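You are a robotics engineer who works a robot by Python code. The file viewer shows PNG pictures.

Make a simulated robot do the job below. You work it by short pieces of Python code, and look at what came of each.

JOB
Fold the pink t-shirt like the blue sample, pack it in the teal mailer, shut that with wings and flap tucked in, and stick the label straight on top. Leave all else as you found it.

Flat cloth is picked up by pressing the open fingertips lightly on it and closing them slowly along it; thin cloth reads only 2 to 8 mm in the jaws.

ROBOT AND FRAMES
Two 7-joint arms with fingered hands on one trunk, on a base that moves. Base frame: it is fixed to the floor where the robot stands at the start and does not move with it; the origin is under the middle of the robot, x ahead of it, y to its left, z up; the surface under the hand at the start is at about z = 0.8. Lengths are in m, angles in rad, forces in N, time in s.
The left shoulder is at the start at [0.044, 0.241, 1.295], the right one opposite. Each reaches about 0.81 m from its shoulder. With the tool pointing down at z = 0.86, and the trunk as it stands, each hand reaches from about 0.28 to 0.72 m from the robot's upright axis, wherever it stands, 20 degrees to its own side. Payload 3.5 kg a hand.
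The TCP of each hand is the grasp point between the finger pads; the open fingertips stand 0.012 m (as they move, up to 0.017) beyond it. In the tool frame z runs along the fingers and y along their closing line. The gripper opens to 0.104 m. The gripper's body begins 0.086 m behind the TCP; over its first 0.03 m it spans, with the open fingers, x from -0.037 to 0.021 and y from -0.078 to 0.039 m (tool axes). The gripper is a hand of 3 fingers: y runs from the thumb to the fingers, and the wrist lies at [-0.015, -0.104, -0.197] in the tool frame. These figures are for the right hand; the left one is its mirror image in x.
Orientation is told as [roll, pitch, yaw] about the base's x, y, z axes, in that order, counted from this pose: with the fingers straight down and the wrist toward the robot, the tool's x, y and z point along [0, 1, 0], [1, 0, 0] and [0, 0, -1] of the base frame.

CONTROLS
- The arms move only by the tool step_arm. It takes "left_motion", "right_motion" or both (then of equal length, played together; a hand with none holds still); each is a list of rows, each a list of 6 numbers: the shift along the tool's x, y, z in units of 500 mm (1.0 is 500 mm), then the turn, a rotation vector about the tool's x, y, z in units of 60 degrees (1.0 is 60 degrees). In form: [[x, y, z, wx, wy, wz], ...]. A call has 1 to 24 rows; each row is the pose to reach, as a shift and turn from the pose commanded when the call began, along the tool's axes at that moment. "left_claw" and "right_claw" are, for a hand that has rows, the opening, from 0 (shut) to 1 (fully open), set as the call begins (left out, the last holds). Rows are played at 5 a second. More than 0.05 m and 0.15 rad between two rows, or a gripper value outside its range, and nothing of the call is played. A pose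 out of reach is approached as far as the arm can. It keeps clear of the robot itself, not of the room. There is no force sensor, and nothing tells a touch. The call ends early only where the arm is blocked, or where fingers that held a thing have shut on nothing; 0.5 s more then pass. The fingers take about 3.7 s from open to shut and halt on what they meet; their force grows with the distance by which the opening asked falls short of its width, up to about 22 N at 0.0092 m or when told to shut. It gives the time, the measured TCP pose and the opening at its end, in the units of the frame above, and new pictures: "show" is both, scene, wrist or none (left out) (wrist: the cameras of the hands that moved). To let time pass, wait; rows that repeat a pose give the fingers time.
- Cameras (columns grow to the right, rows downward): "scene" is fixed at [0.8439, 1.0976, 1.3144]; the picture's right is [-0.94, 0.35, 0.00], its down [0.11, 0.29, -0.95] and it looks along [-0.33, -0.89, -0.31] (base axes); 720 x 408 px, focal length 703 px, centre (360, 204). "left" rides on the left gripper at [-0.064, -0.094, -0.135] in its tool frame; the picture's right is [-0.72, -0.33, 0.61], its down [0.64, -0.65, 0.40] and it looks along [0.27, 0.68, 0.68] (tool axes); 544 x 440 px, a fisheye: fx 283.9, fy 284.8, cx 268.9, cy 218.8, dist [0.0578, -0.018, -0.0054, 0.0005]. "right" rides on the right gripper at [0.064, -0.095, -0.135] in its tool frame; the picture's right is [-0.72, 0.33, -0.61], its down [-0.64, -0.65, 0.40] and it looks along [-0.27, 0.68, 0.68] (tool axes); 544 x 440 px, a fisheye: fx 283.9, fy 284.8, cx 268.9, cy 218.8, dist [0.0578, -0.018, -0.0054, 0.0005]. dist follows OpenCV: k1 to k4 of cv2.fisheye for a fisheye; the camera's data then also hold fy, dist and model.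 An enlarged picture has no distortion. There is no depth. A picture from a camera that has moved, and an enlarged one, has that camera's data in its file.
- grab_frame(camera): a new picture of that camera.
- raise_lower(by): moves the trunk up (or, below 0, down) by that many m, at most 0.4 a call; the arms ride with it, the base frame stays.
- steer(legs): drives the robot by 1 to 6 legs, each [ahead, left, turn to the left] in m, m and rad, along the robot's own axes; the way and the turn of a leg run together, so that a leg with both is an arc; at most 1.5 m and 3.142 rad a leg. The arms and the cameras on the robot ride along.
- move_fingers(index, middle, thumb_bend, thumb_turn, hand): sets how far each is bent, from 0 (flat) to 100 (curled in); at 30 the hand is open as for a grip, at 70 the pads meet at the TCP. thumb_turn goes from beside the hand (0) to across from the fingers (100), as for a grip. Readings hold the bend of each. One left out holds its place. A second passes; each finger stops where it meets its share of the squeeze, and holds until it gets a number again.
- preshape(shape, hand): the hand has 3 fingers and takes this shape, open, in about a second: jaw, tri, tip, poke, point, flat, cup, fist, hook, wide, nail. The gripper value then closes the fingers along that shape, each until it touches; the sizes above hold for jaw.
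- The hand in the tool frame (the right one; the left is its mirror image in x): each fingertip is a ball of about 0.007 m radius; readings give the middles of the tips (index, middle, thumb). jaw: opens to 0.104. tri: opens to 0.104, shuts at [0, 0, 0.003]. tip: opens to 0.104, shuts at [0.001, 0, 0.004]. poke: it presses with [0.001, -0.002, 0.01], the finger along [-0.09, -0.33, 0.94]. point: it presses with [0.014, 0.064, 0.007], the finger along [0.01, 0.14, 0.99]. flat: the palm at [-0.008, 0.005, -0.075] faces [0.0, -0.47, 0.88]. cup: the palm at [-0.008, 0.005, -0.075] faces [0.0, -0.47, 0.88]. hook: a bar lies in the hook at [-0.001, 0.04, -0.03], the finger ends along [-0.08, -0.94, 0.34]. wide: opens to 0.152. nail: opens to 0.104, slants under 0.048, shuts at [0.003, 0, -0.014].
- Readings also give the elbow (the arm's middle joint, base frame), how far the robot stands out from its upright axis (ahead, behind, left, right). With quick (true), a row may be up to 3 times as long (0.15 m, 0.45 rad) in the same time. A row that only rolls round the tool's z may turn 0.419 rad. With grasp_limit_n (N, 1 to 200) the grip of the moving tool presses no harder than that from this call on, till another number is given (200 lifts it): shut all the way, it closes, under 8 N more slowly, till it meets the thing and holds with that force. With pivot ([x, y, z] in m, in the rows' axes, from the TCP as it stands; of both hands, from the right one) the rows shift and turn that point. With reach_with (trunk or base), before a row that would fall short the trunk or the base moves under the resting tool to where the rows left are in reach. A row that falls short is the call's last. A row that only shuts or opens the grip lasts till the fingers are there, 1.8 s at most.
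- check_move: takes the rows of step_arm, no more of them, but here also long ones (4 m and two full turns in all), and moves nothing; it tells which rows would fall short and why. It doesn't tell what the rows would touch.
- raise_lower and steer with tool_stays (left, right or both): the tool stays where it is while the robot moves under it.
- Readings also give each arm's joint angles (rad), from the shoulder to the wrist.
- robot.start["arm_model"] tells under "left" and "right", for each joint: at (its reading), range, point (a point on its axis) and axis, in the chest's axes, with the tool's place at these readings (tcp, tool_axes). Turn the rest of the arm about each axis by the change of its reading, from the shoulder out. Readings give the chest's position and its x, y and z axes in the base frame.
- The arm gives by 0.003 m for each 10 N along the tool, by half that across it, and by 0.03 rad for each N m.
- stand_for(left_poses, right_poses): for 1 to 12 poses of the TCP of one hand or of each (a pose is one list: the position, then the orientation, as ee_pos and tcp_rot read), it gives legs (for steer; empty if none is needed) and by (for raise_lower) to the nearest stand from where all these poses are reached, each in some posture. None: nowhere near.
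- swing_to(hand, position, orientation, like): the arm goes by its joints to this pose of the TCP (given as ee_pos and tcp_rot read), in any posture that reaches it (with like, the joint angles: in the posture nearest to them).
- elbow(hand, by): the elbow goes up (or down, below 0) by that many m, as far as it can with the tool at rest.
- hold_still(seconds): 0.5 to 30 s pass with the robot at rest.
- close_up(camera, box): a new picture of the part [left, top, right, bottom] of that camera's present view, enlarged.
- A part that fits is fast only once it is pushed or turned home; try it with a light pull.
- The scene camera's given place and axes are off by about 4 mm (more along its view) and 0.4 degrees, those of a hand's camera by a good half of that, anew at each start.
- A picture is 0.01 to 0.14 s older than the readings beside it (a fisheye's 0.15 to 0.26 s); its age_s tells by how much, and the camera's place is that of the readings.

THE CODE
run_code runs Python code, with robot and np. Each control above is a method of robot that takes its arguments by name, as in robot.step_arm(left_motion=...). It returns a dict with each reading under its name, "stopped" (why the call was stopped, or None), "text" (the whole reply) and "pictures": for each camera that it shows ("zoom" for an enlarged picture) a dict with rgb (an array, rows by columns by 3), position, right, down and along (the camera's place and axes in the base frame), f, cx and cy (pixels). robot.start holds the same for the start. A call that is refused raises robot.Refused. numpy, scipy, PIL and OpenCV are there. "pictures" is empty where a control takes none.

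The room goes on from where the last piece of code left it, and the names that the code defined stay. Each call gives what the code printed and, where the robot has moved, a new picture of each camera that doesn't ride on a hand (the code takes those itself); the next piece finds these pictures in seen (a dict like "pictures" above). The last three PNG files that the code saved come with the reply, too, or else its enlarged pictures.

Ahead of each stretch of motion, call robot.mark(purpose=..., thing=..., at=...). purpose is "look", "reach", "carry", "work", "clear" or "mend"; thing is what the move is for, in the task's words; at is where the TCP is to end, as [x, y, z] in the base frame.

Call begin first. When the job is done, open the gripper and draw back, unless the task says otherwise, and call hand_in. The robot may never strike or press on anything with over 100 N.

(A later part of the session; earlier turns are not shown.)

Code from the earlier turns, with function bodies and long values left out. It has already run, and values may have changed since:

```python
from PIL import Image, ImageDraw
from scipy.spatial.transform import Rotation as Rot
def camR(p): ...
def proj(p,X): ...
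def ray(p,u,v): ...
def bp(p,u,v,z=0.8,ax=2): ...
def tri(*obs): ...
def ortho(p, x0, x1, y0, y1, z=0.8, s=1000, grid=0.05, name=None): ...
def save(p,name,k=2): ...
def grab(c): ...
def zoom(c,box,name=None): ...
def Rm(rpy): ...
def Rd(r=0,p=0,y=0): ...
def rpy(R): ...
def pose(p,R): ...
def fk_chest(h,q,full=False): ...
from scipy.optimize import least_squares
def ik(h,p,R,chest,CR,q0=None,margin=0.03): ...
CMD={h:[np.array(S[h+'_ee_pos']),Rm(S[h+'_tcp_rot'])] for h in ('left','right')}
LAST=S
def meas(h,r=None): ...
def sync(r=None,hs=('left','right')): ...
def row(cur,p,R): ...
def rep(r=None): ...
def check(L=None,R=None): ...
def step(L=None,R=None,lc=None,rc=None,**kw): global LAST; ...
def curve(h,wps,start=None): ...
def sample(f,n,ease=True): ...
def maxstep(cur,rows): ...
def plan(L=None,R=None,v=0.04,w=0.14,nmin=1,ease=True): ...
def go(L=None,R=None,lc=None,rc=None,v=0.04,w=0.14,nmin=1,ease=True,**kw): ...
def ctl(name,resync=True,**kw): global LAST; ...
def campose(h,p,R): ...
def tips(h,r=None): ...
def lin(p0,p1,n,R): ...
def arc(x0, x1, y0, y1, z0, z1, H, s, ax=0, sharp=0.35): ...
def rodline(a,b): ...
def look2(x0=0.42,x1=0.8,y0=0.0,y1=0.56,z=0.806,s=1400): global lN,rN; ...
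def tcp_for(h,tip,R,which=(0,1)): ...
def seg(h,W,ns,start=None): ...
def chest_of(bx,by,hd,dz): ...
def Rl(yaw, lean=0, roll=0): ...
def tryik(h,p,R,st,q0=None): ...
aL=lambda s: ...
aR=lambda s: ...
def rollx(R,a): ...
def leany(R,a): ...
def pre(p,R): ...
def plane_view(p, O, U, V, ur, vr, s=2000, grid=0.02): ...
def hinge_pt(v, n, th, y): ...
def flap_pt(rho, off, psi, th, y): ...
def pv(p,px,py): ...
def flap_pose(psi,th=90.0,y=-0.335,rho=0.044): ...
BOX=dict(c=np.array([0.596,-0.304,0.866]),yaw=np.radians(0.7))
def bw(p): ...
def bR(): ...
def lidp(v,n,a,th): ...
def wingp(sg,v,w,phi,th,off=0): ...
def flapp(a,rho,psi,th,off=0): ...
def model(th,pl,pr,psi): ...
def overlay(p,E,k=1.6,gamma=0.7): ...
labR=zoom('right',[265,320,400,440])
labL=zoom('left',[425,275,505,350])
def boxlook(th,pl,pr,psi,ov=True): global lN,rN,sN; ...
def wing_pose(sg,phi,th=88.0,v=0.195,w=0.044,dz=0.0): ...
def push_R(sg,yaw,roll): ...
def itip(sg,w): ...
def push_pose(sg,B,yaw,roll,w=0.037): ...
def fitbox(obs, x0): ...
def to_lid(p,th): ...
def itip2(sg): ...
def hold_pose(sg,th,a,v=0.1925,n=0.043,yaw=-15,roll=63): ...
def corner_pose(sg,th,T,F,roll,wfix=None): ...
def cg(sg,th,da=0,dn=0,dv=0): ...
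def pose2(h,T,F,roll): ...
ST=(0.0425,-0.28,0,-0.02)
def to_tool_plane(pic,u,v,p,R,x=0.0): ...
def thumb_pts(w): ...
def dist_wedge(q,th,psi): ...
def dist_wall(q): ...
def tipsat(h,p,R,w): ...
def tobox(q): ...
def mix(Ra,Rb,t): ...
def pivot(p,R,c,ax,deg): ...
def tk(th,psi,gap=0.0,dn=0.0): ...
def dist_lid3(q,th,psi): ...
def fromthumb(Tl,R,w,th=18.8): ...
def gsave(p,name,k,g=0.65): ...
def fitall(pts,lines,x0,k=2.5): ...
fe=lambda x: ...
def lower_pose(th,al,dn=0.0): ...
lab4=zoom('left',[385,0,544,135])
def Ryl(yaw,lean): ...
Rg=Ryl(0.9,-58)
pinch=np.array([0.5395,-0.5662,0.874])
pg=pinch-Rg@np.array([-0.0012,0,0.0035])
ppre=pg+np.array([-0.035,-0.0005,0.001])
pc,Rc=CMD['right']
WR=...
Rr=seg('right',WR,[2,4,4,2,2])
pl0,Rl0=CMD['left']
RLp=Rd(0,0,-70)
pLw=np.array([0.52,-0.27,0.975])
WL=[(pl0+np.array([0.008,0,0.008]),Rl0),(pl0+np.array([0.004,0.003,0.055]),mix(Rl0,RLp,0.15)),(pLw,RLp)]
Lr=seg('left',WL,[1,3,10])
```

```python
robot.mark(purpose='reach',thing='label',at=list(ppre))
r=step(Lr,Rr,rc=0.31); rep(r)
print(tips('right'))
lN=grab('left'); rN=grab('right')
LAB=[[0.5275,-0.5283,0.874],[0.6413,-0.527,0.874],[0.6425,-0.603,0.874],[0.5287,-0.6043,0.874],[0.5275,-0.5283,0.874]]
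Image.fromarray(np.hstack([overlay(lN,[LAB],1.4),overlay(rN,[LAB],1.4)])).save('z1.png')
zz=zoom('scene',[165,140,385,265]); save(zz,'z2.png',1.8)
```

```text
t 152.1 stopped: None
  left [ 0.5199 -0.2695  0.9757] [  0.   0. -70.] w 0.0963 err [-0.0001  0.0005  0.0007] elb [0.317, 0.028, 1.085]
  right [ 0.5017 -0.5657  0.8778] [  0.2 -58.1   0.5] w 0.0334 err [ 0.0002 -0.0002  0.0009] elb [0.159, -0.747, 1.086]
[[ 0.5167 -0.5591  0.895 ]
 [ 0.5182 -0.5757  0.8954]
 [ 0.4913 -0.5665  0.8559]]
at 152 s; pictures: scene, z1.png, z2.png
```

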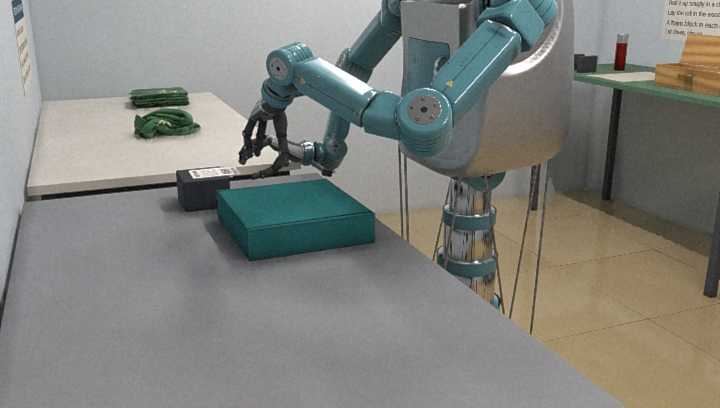

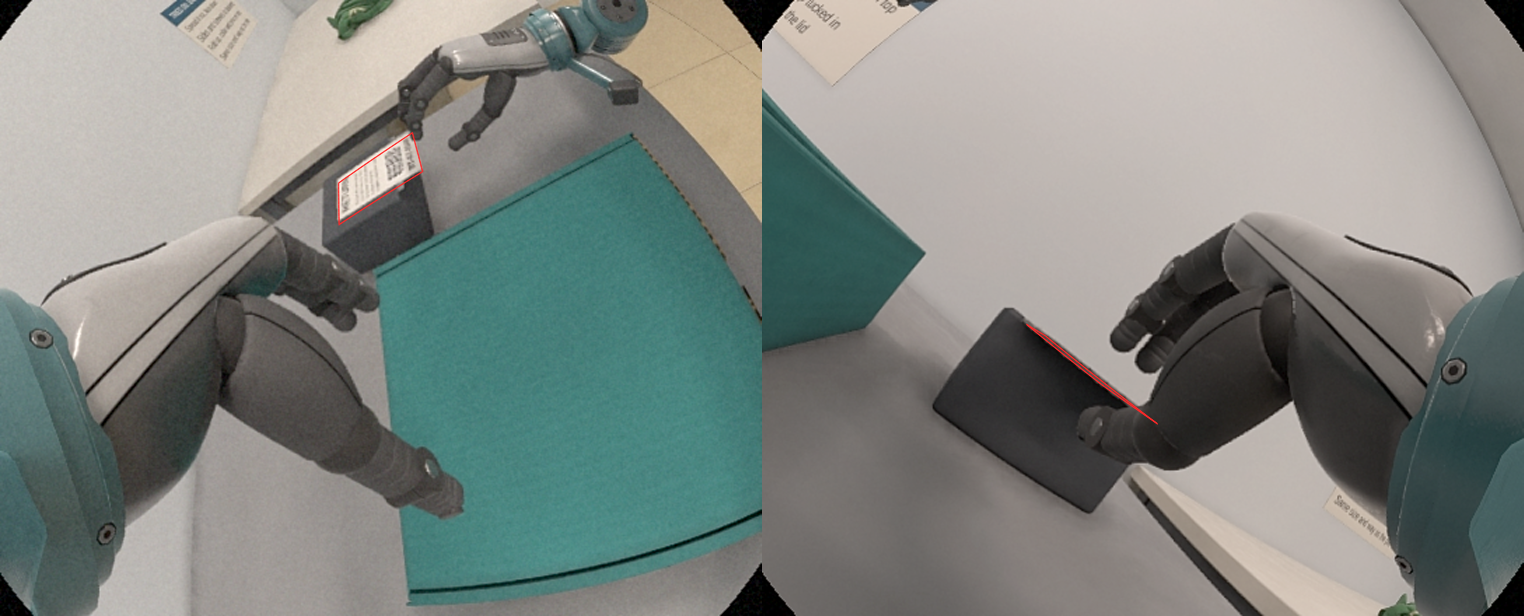

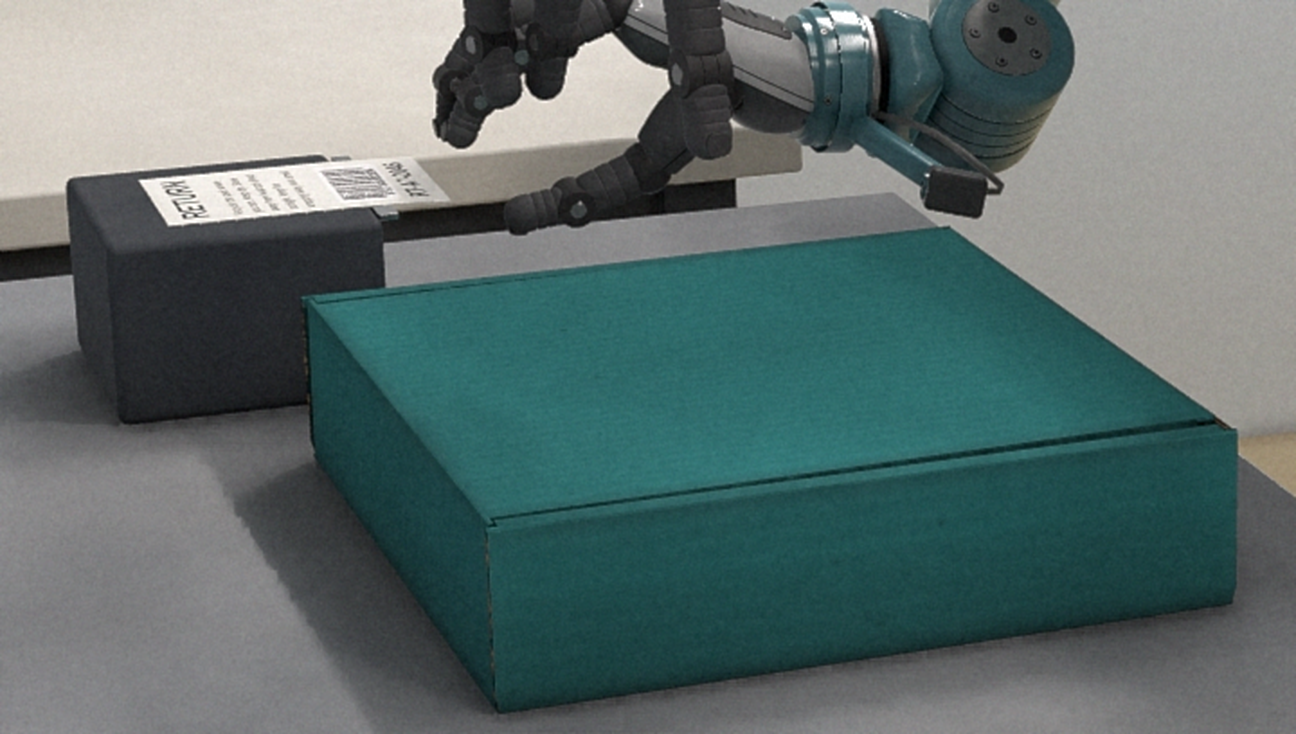

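```python
pinch=np.array([0.541,-0.5662,0.875]); pg=pinch-Rg@np.array([-0.0012,0,0.0035])-np.array([0,0,0.0008])
robot.mark(purpose='reach',thing='label',at=list(pg))
p_=CMD['right'][0]
rows=[(p_+(pg-p_)*f,Rg) for f in (0.35,0.72,0.94,1.0)]
r=step(None,rows,rc=0.22); rep(r)
r=step(None,[(pg,Rg)],rc=0.0,grasp_limit_n=15); rep(r)
print(tips('right'))
lN=grab('left'); rN=grab('right')
a=zoom('left',[220,40,380,200]); b=zoom('right',[150,190,330,370])
Image.fromarray(np.hstack([overlay(a,[LAB],1.4),overlay(b,[],1.4)])).save('z1.png')
zz=zoom('scene',[170,135,290,215]); save(zz,'z2.png',1.8)
```

```text
t 153.3 stopped: None
  left [ 0.5201 -0.2695  0.9759] [ -0.1   0.  -69.9] w 0.0963 err [0.0001 0.0005 0.0009] elb [0.317, 0.028, 1.085]
  right [ 0.5389 -0.5655  0.8769] [  0.2 -58.1   0.5] w 0.0239 err [ 0.0009 -0.0005  0.0008] elb [0.175, -0.736, 1.08]
t 155.2 stopped: None
  left [ 0.5198 -0.2691  0.9759] [ -0.1   0.  -69.9] w 0.0963 err [-0.0002  0.0009  0.0009] elb [0.317, 0.028, 1.085]
  right [ 0.5389 -0.5654  0.8802] [  0.2 -58.7   0.5] w 0.0019 err [ 0.0009 -0.0004  0.0041] elb [0.175, -0.736, 1.08]
[[ 0.5452 -0.5604  0.8828]
 [ 0.5453 -0.5755  0.8836]
 [ 0.5362 -0.5655  0.8719]]
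at 155 s; pictures: scene, z1.png, z2.png
```

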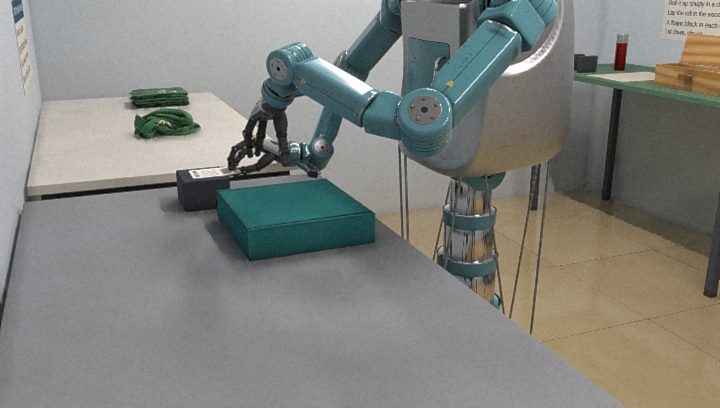

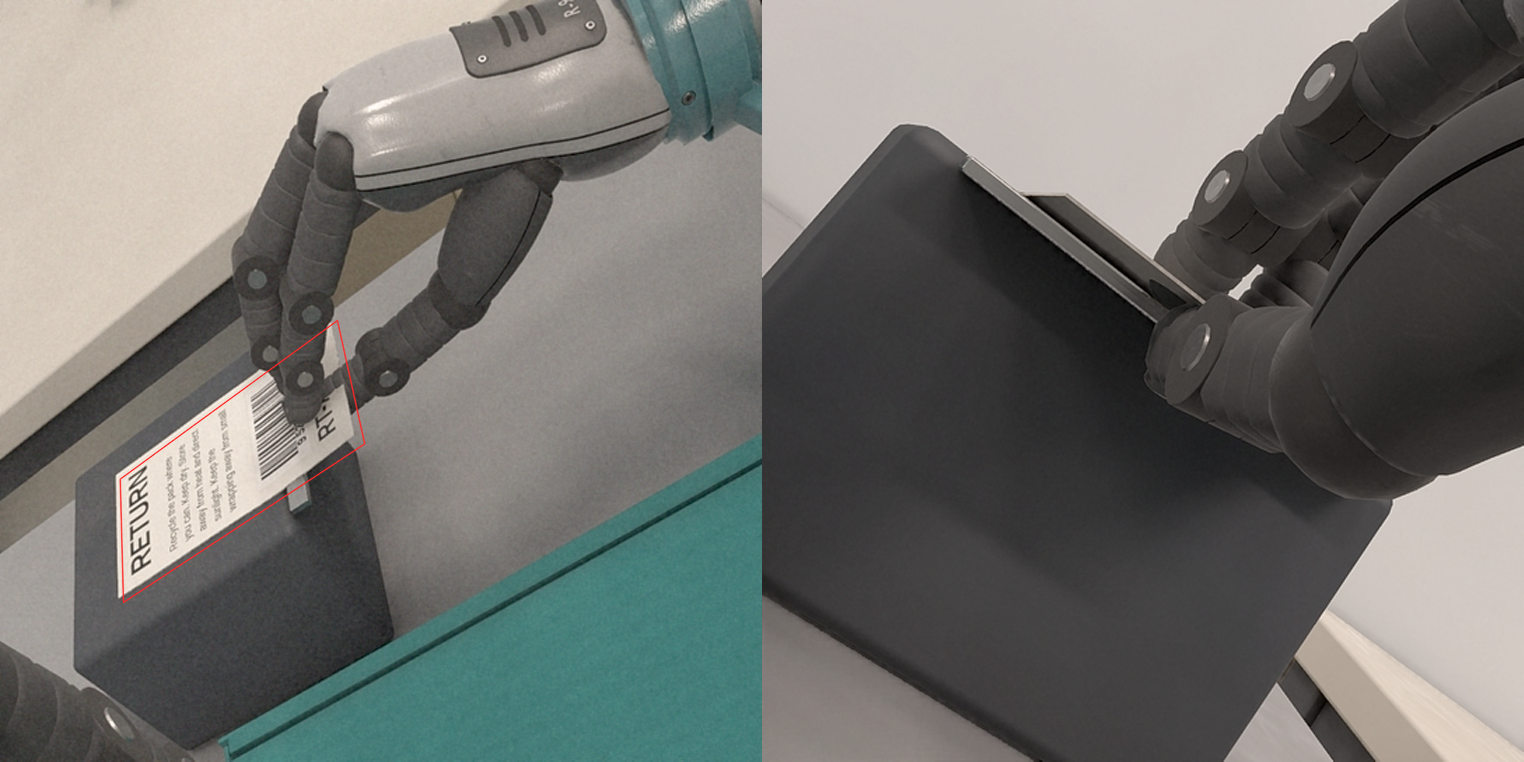

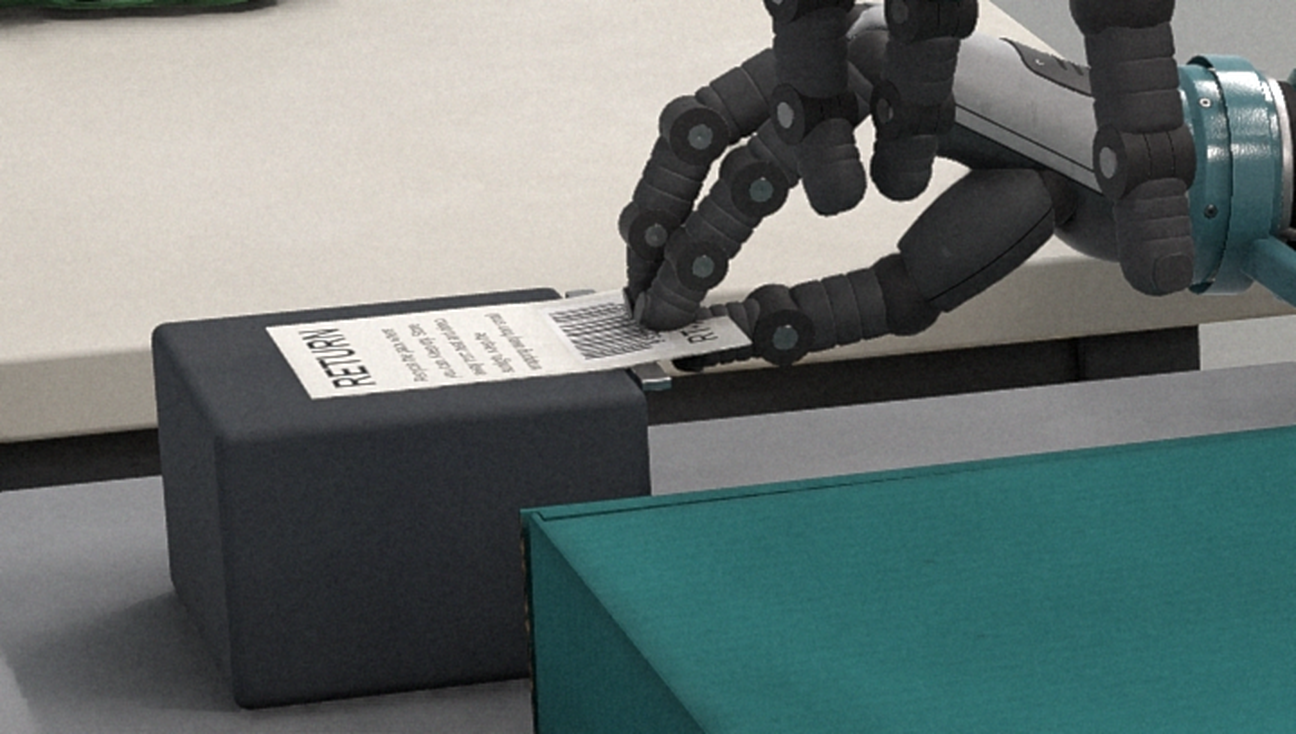

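```python
def arc(a): 
    a=np.radians(a); return pg+np.array([0.101*(1-np.cos(a)),0,0.101*np.sin(a)])
rows=[(arc(a),Rg) for a in (3,6.5,10.5,15,19)]
robot.mark(purpose='work',thing='label, peeled off its dispenser',at=list(rows[-1][0]))
r=step(None,rows); rep(r)
print(tips('right'))
a=zoom('left',[220,30,390,200]); b=zoom('right',[130,190,330,390])
Image.fromarray(np.hstack([overlay(a,[LAB],1.4),overlay(b,[],1.4)])).save('z1.png')
zz=zoom('scene',[170,135,290,215]); save(zz,'z2.png',1.8)
```

```text
t 156.6 stopped: None
  left [ 0.52   -0.2704  0.9757] [ -0.1   0.  -69.9] w 0.0963 err [ 0.     -0.0004  0.0007] elb [0.317, 0.027, 1.085]
  right [ 0.5434 -0.5649  0.9098] [  0.3 -58.    0.5] w 0.0018 err [-0.0001  0.0001  0.0009] elb [0.173, -0.749, 1.095]
[[ 0.5482 -0.5597  0.9102]
 [ 0.5485 -0.5754  0.9123]
 [ 0.5412 -0.5652  0.9041]]
at 157 s; pictures: scene, z1.png, z2.png
```

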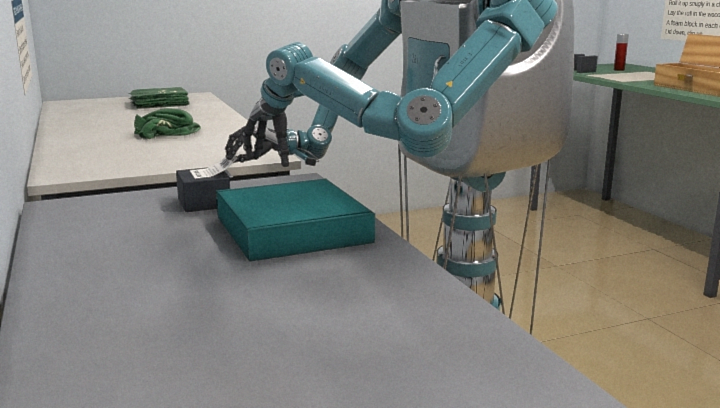

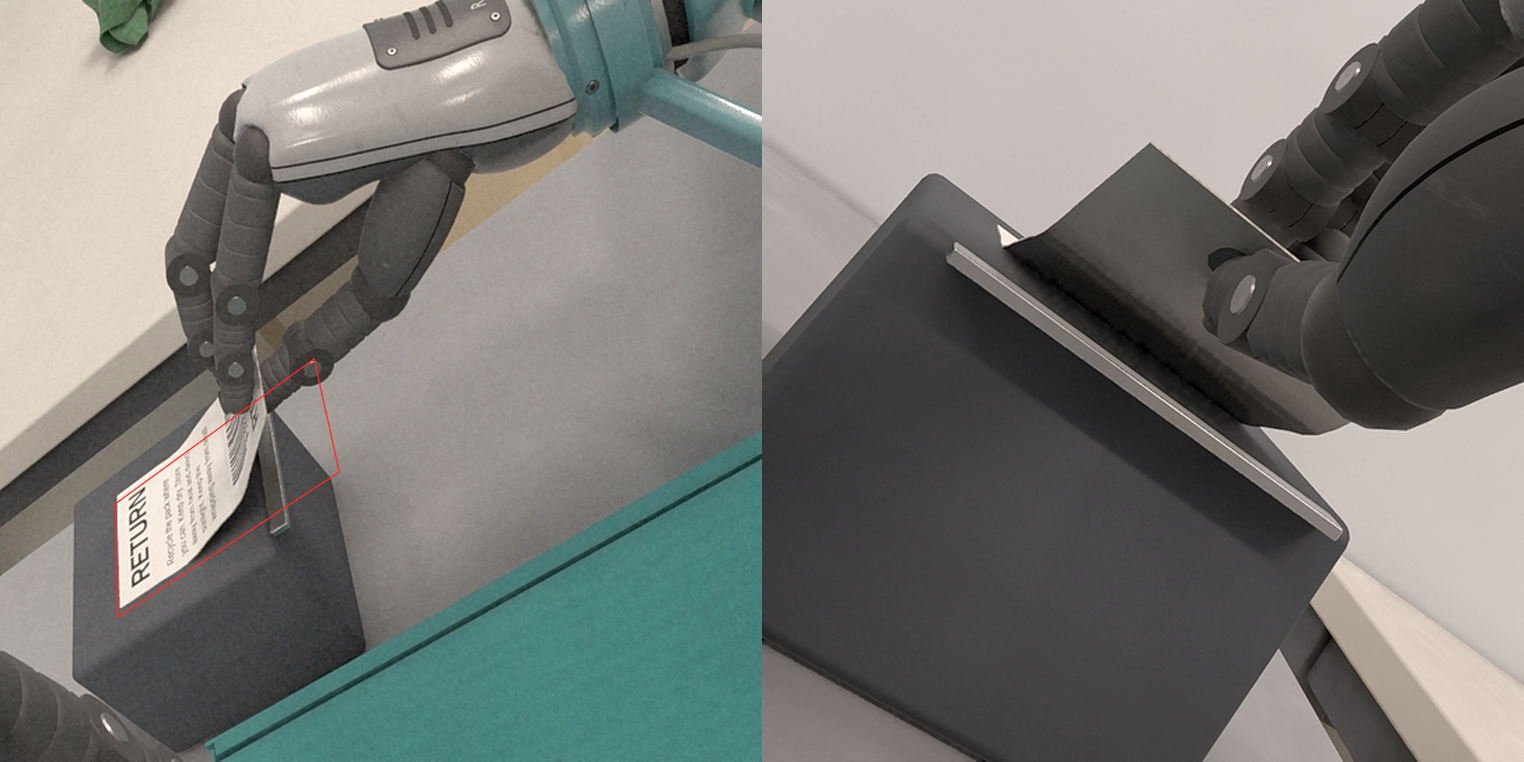

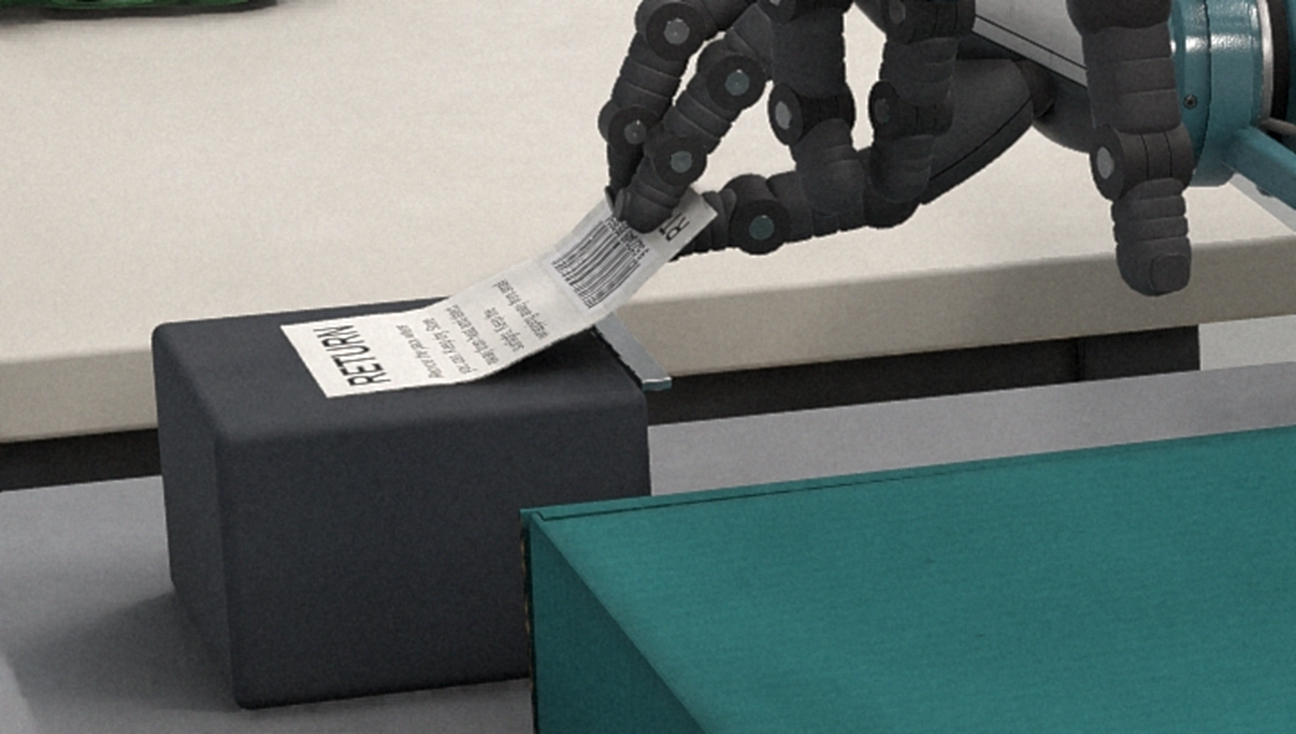

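```python
rows=[(arc(a)+np.array([-0.002,0,0]),Rg) for a in (24,30,37,44)]
p_=rows[-1][0]
rows+=[(p_+np.array(d),Rg) for d in ([0.003,0,0.013],[0.002,0,0.027],[0,0,0.04],[-0.002,0,0.047])]
robot.mark(purpose='work',thing='label, peeled off its dispenser',at=list(rows[-1][0]))
r=step(None,rows); rep(r)
print(tips('right'))
lN=grab('left'); rN=grab('right')
a=zoom('left',[150,0,350,200]); b=zoom('right',[110,190,350,430])
Image.fromarray(np.hstack([overlay(a,[LAB],1.4),overlay(b,[],1.4)])).save('z1.png')
zz=zoom('scene',[160,105,300,215]); save(zz,'z2.png',1.8)
```

```text
t 158.6 stopped: None
  left [ 0.52   -0.2704  0.9755] [ -0.1   0.  -69.9] w 0.0963 err [ 0.     -0.0004  0.0005] elb [0.317, 0.027, 1.085]
  right [ 0.5625 -0.5652  0.9946] [  0.2 -58.1   0.5] w 0.0018 err [ 0.0001 -0.0002  0.0014] elb [0.177, -0.774, 1.134]
[[ 0.5673 -0.56    0.995 ]
 [ 0.5676 -0.5757  0.9971]
 [ 0.5603 -0.5655  0.9889]]
at 159 s; pictures: scene, z1.png, z2.png
```

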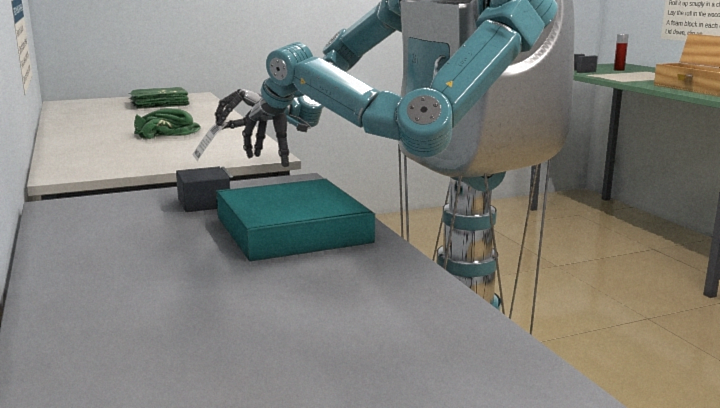

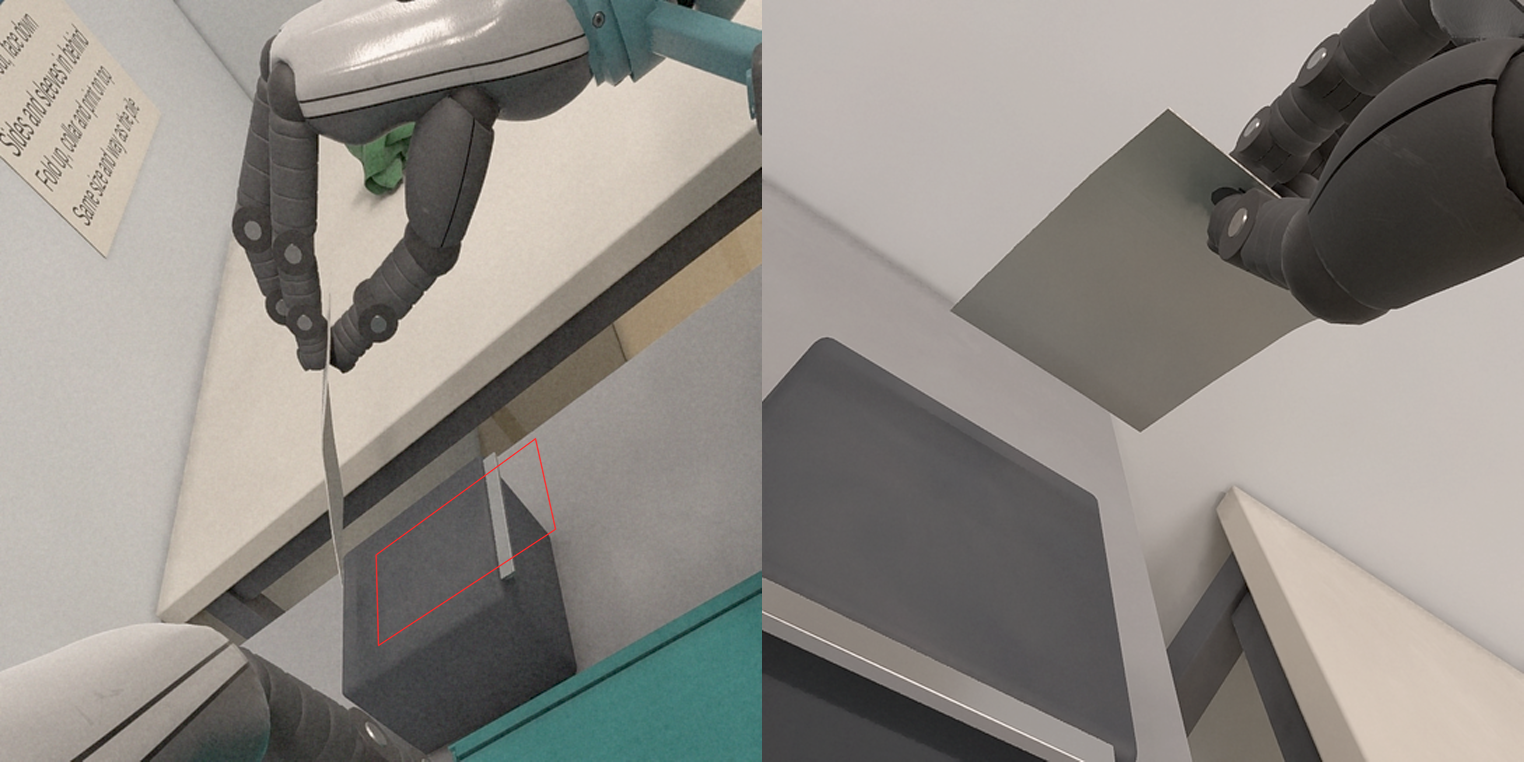

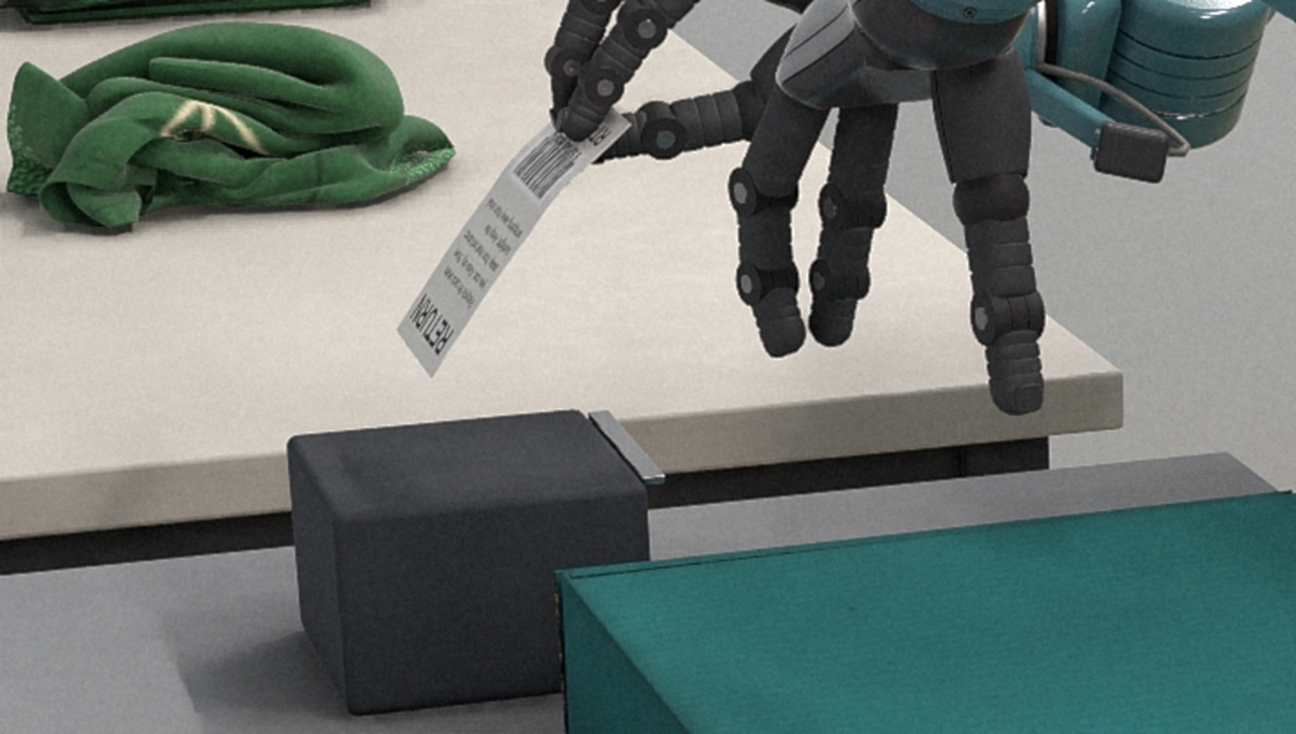

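```python
LW,SEG=0.0762,0.0381
def labmodel(x):
    """x: near-edge centre (3), yaw, roll, three pitches (deg, down)"""
    Q=Rot.from_euler('z',np.radians(x[3])).as_matrix()
    d=[np.array([np.cos(np.radians(a_)),0,-np.sin(np.radians(a_))]) for a_ in x[5:8]]
    Qr=Rot.from_euler('x',np.radians(x[4])).as_matrix(); Q=Q@Qr
    c=[np.array(x[:3])]
    for d_ in d: c.append(c[-1]+SEG*(Q@d_))
    e=Q@np.array([0,LW/2,0]); return np.array([q+e for q in c]),np.array([q-e for q in c])
def labE(x):
    L_,R_=labmodel(x); return [list(L_)+list(R_[::-1])+[L_[0]]]
labA,labB,labS=a,b,zz
gsave(labB,'z2.png',2.2); gsave(labA,'z1.png',2.2)
gsave(lN,'z3.png',2.5)
```

```text
at 159 s; pictures: z2.png, z1.png, z3.png
```

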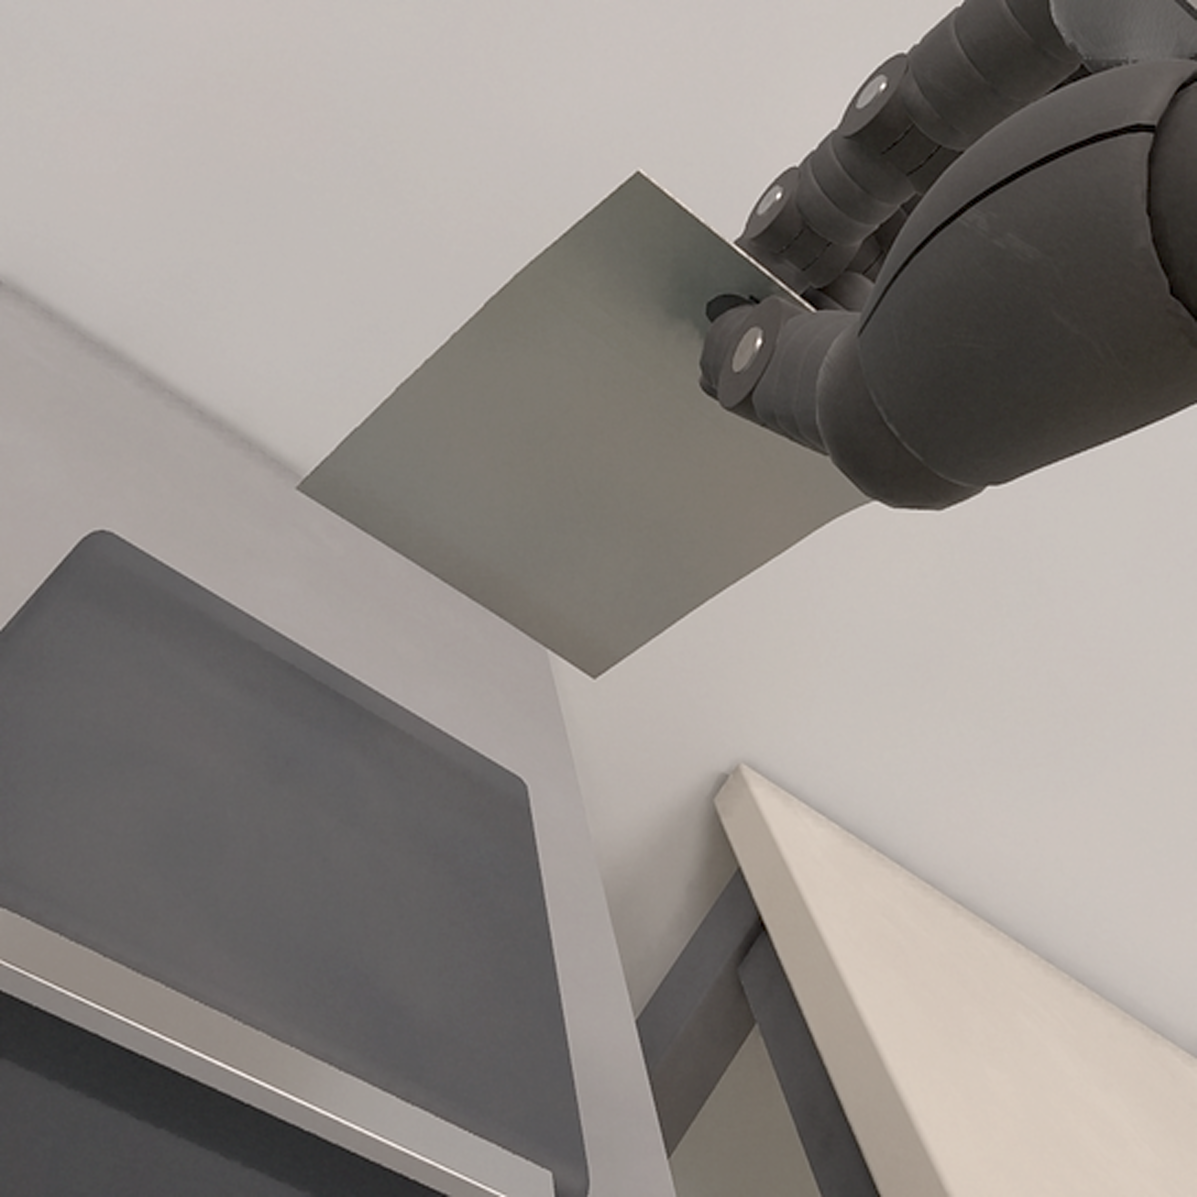

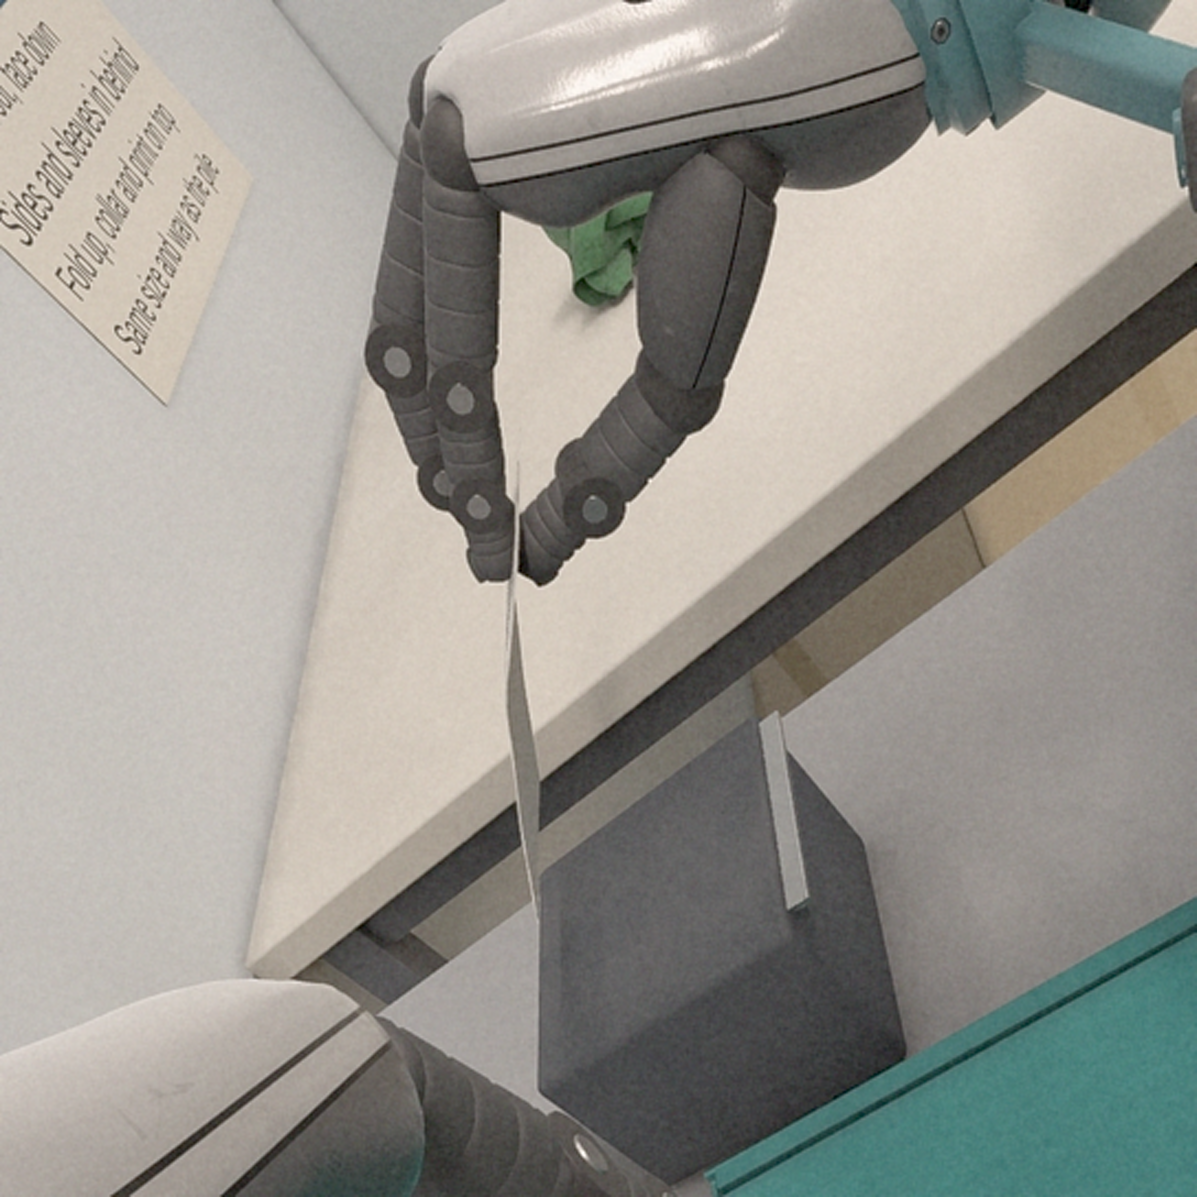

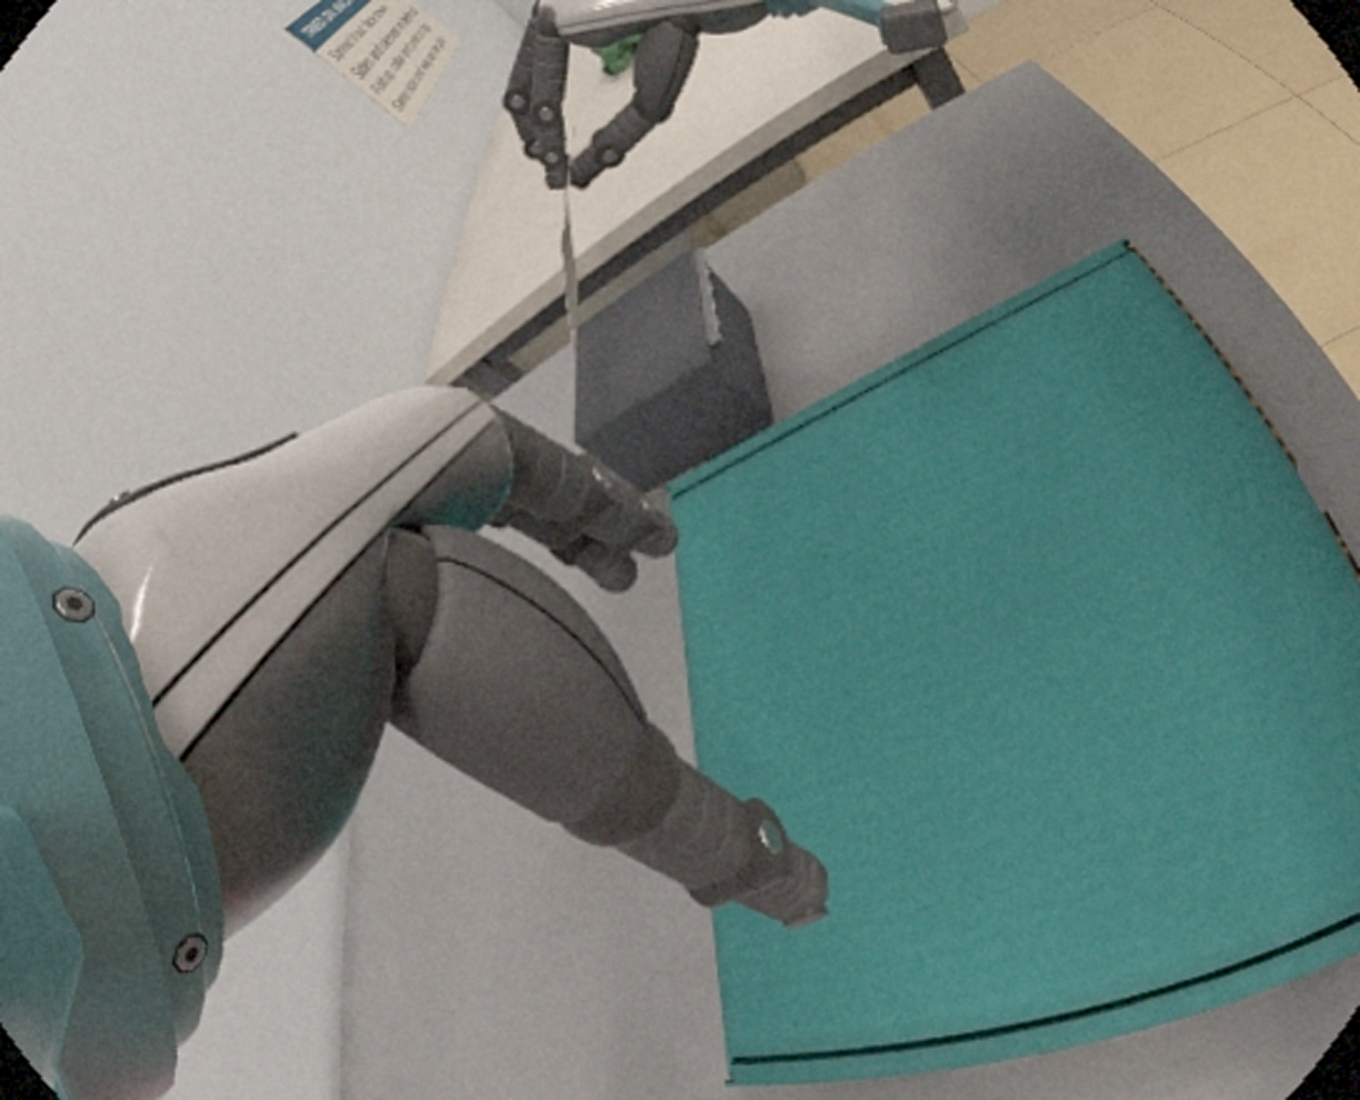

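```python
def lineres(pic,u,v,A,B):
    o=np.array(pic['position']); n=np.cross(A-o,B-o); n/=np.linalg.norm(n); d=ray(pic,u,v); return pic['f']*(n@d)/np.linalg.norm(d)
def res(x):
    L_,R_=labmodel(x); k_=2.2; sb=np.array([x[8],x[9]])
    o=list(proj(labB,L_[0])-np.array([639,171])/k_)+list(proj(labB,L_[3])-np.array([296,488])/k_)+list(proj(labB,R_[3])-np.array([595,679])/k_)
    o+=[lineres(labB,812/k_,305/k_,L_[0],R_[0]),lineres(labB,872/k_,501/k_,R_[0],R_[1]),lineres(labB,800/k_,541/k_,R_[1],R_[2]),lineres(labB,520/k_,271/k_,L_[0],L_[1])]
    o+=list(0.5*(proj(labA,L_[3])-np.array([539,921])/k_))+list(0.5*(proj(labA,R_[3])-np.array([540,790])/k_)*[1,0.2])
    o+=list(0.7*(proj(labS,L_[0])+sb-np.array([630,121])/1.8))+list(0.7*(proj(labS,L_[3])+sb-np.array([432,377])/1.8))+list(0.7*(proj(labS,R_[3])+sb-np.array([397,330])/1.8))
    return np.r_[o,0.1*(x[6]-x[7])]
s_=least_squares(res,[0.553,-0.565,1.0,1,0,42,52,55,0,0],x_scale=[.002]*3+[1]*7); xl=s_.x; print(xl.round(4),s_.fun.round(1))
L_,R_=labmodel(xl); print(L_.round(4),R_.round(4))
k_=2.5
def bxres(x):
    B0=dict(BOX); BOX['c']=np.array([x[0],x[1],0.866]); BOX['yaw']=np.radians(x[2])
    o=list(proj(lN,bw([0.001,-0.1411,0]))-np.array([668,481])/k_)+list(proj(lN,bw([-0.2637,-0.1411,0]))-np.array([1128,238])/k_)+list(proj(lN,bw([0.001,0.1411,0]))-np.array([725,1083])/k_)
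    o+=[lineres(lN,1358/k_,955/k_,bw([0,0.1411,0]),bw([-0.26,0.1411,0])),lineres(lN,1358/k_,568/k_,bw([-0.2637,0.14,0]),bw([-0.2637,-0.14,0]))]
    BOX.update(B0); return o
s_=least_squares(bxres,[0.6,-0.303,1],x_scale=[.002,.002,1]); print(s_.x.round(4),s_.fun.round(1)); xb=s_.x
print([bp(lN,u/k_,v/k_,0.866).round(4) for u,v in ((668,481),(1128,238),(725,1083),(1358,955),(1358,568))])
```

```text
[  0.5555  -0.5678   1.001    0.648   -0.396   38.8187  52.7164  53.5006
 -21.7308  29.6143] [ 1.  -0.8 -1.   0.6  0.5  0.6 -0.9 -0.1  0.  -0.4 -1.8  0.1 -1.6 -0.6
  0.6  0.7 -0.5 -0.1 -0.  -0.7 -0.1]
[[ 0.5551 -0.5297  1.0007]
 [ 0.5848 -0.5295  0.9768]
 [ 0.6079 -0.5295  0.9465]
 [ 0.6305 -0.5294  0.9159]] [[ 0.556  -0.6059  1.0012]
 [ 0.5857 -0.6057  0.9774]
 [ 0.6087 -0.6057  0.947 ]
 [ 0.6314 -0.6056  0.9164]]
[ 0.5994 -0.2987  1.3627] [-0.4  3.7  2.7  0.8 -0.8 -1.2  2.2 -0.5]
[array([ 0.6027, -0.4455,  0.866 ]), array([ 0.341, -0.449,  0.866]), array([ 0.5963, -0.1564,  0.866 ]), array([ 0.3755, -0.1609,  0.866 ]), array([ 0.3355, -0.2729,  0.866 ])]
at 159 s; pictures: none, as the robot has not moved
```

```python
BOX['c']=np.array([0.5995,-0.3005,0.866]); BOX['yaw']=np.radians(1.05)
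robot.mark(purpose='carry',thing='label',at=[0.41,-0.567,0.994])
r=ctl('steer',legs=[[-0.0925,0.091,-0.21]]); rep(r)
print([(k_,r[k_]) for k_ in r if 'chest' in k_ or 'base' in k_])
Rp=Ryl(1.3,-58)
xfar=0.525   # where the label's far edge is to land
yl=bw([-0.132,0,0])[1]+0.002
pabove=np.array([xfar-0.0685,yl+0.0005,0.868+0.0785+0.022])
pc,Rc=CMD['right']; pl0,Rl0=CMD['left']
RLp=Rd(0,0,-70); pLw=np.array([0.50,-0.175,0.955])
Rr=seg('right',[(np.array([0.43,-0.43,0.995]),mix(Rc,Rp,0.6)),(pabove+np.array([0,-0.004,0.004]),Rp),(pabove,Rp)],[5,5,1])
Lr=seg('left',[(pLw+np.array([-0.008,0,0.005]),RLp),(pLw,RLp)],[7,4])
t=check(Lr,Rr)
```

```text
t 160.1 stopped: None
  left [ 0.431  -0.2692  0.976 ] [ -0.1  -0.1 -81.8] w 0.0963 err [0. 0. 0.] elb [0.294, 0.063, 1.085]
  right [ 0.4117 -0.5665  0.9948] [  0.2 -58.1 -11.3] w 0.0022 err [0. 0. 0.] elb [-0.008, -0.692, 1.134]
[('chest position', [-0.0113, -0.1862, 1.2769]), ('chest axes', [[0.9756, -0.2058, -0.077], [0.2064, 0.9785, -0.0004], [0.0754, -0.0155, 0.997]])]
every row is in reach
left fingertips at the last pose, as now bent (base frame): [[0.513, -0.228, 0.951], [0.529, -0.222, 0.951], [0.481, -0.123, 0.952]]
right fingertips at the last pose, as now bent (base frame): [[0.461, -0.293, 0.969], [0.463, -0.311, 0.971], [0.454, -0.3, 0.962]]
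at 160 s; pictures: scene
```

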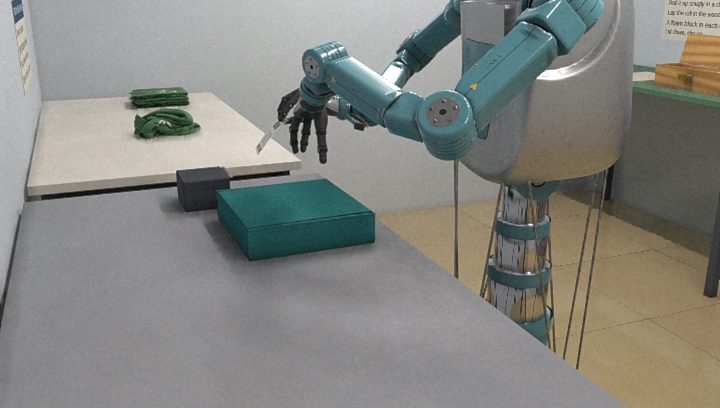

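```python
RLp=Rd(0,0,-78)
Lr=seg('left',[(pLw+np.array([-0.008,0,0.005]),RLp),(pLw,RLp)],[7,4])
t=check(Lr,Rr); assert 'fall short' not in t
robot.mark(purpose='carry',thing='label',at=list(pabove))
r=step(Lr,Rr,lc=0.34); rep(r)
lN=grab('left'); rN=grab('right')
def labnow():
    p,R=meas('right',LAST); return p,R
p_l,R_l=np.array([0.5625,-0.5652,0.9946]),Rm(np.radians([0.2,-58.1,0.5]))
L0_,R0_=labmodel(xl); p,R=meas('right',LAST); tr=lambda Q:(Q-p_l)@R_l@R.T+p
EL=[list(tr(L0_))+list(tr(R0_)[::-1])+[tr(L0_)[0]]]
EB=[[bw([0.001,0.1411,0]),bw([-0.2637,0.1411,0]),bw([-0.2637,-0.1411,0]),bw([0.001,-0.1411,0]),bw([0.001,0.1411,0])]]
print(tr(L0_)[3],tr(R0_)[3])
Image.fromarray(overlay(lN,EL+EB,2.4)).save('z1.png'); Image.fromarray(overlay(rN,EL+EB,2.4)).save('z2.png')
```

```text
every row is in reach
left fingertips at the last pose, as now bent (base frame): [[0.506, -0.229, 0.951], [0.522, -0.226, 0.951], [0.489, -0.121, 0.952]]
right fingertips at the last pose, as now bent (base frame): [[0.461, -0.293, 0.969], [0.463, -0.311, 0.971], [0.454, -0.3, 0.962]]
t 162.8 stopped: None
  left [ 0.4998 -0.1754  0.9549] [  0.    0.1 -78.2] w 0.0347 err [-0.0002 -0.0004 -0.0001] elb [0.291, 0.1141, 1.094]
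  right [ 0.4569 -0.3008  0.9681] [  0.1 -57.8   1.4] w 0.0022 err [ 0.0004 -0.0004 -0.0004] elb [0.092, -0.556, 1.037]
[ 0.52404003 -0.26417118  0.88901533] [ 0.52597189 -0.34034443  0.88960156]
at 163 s; pictures: scene, z1.png, z2.png
```

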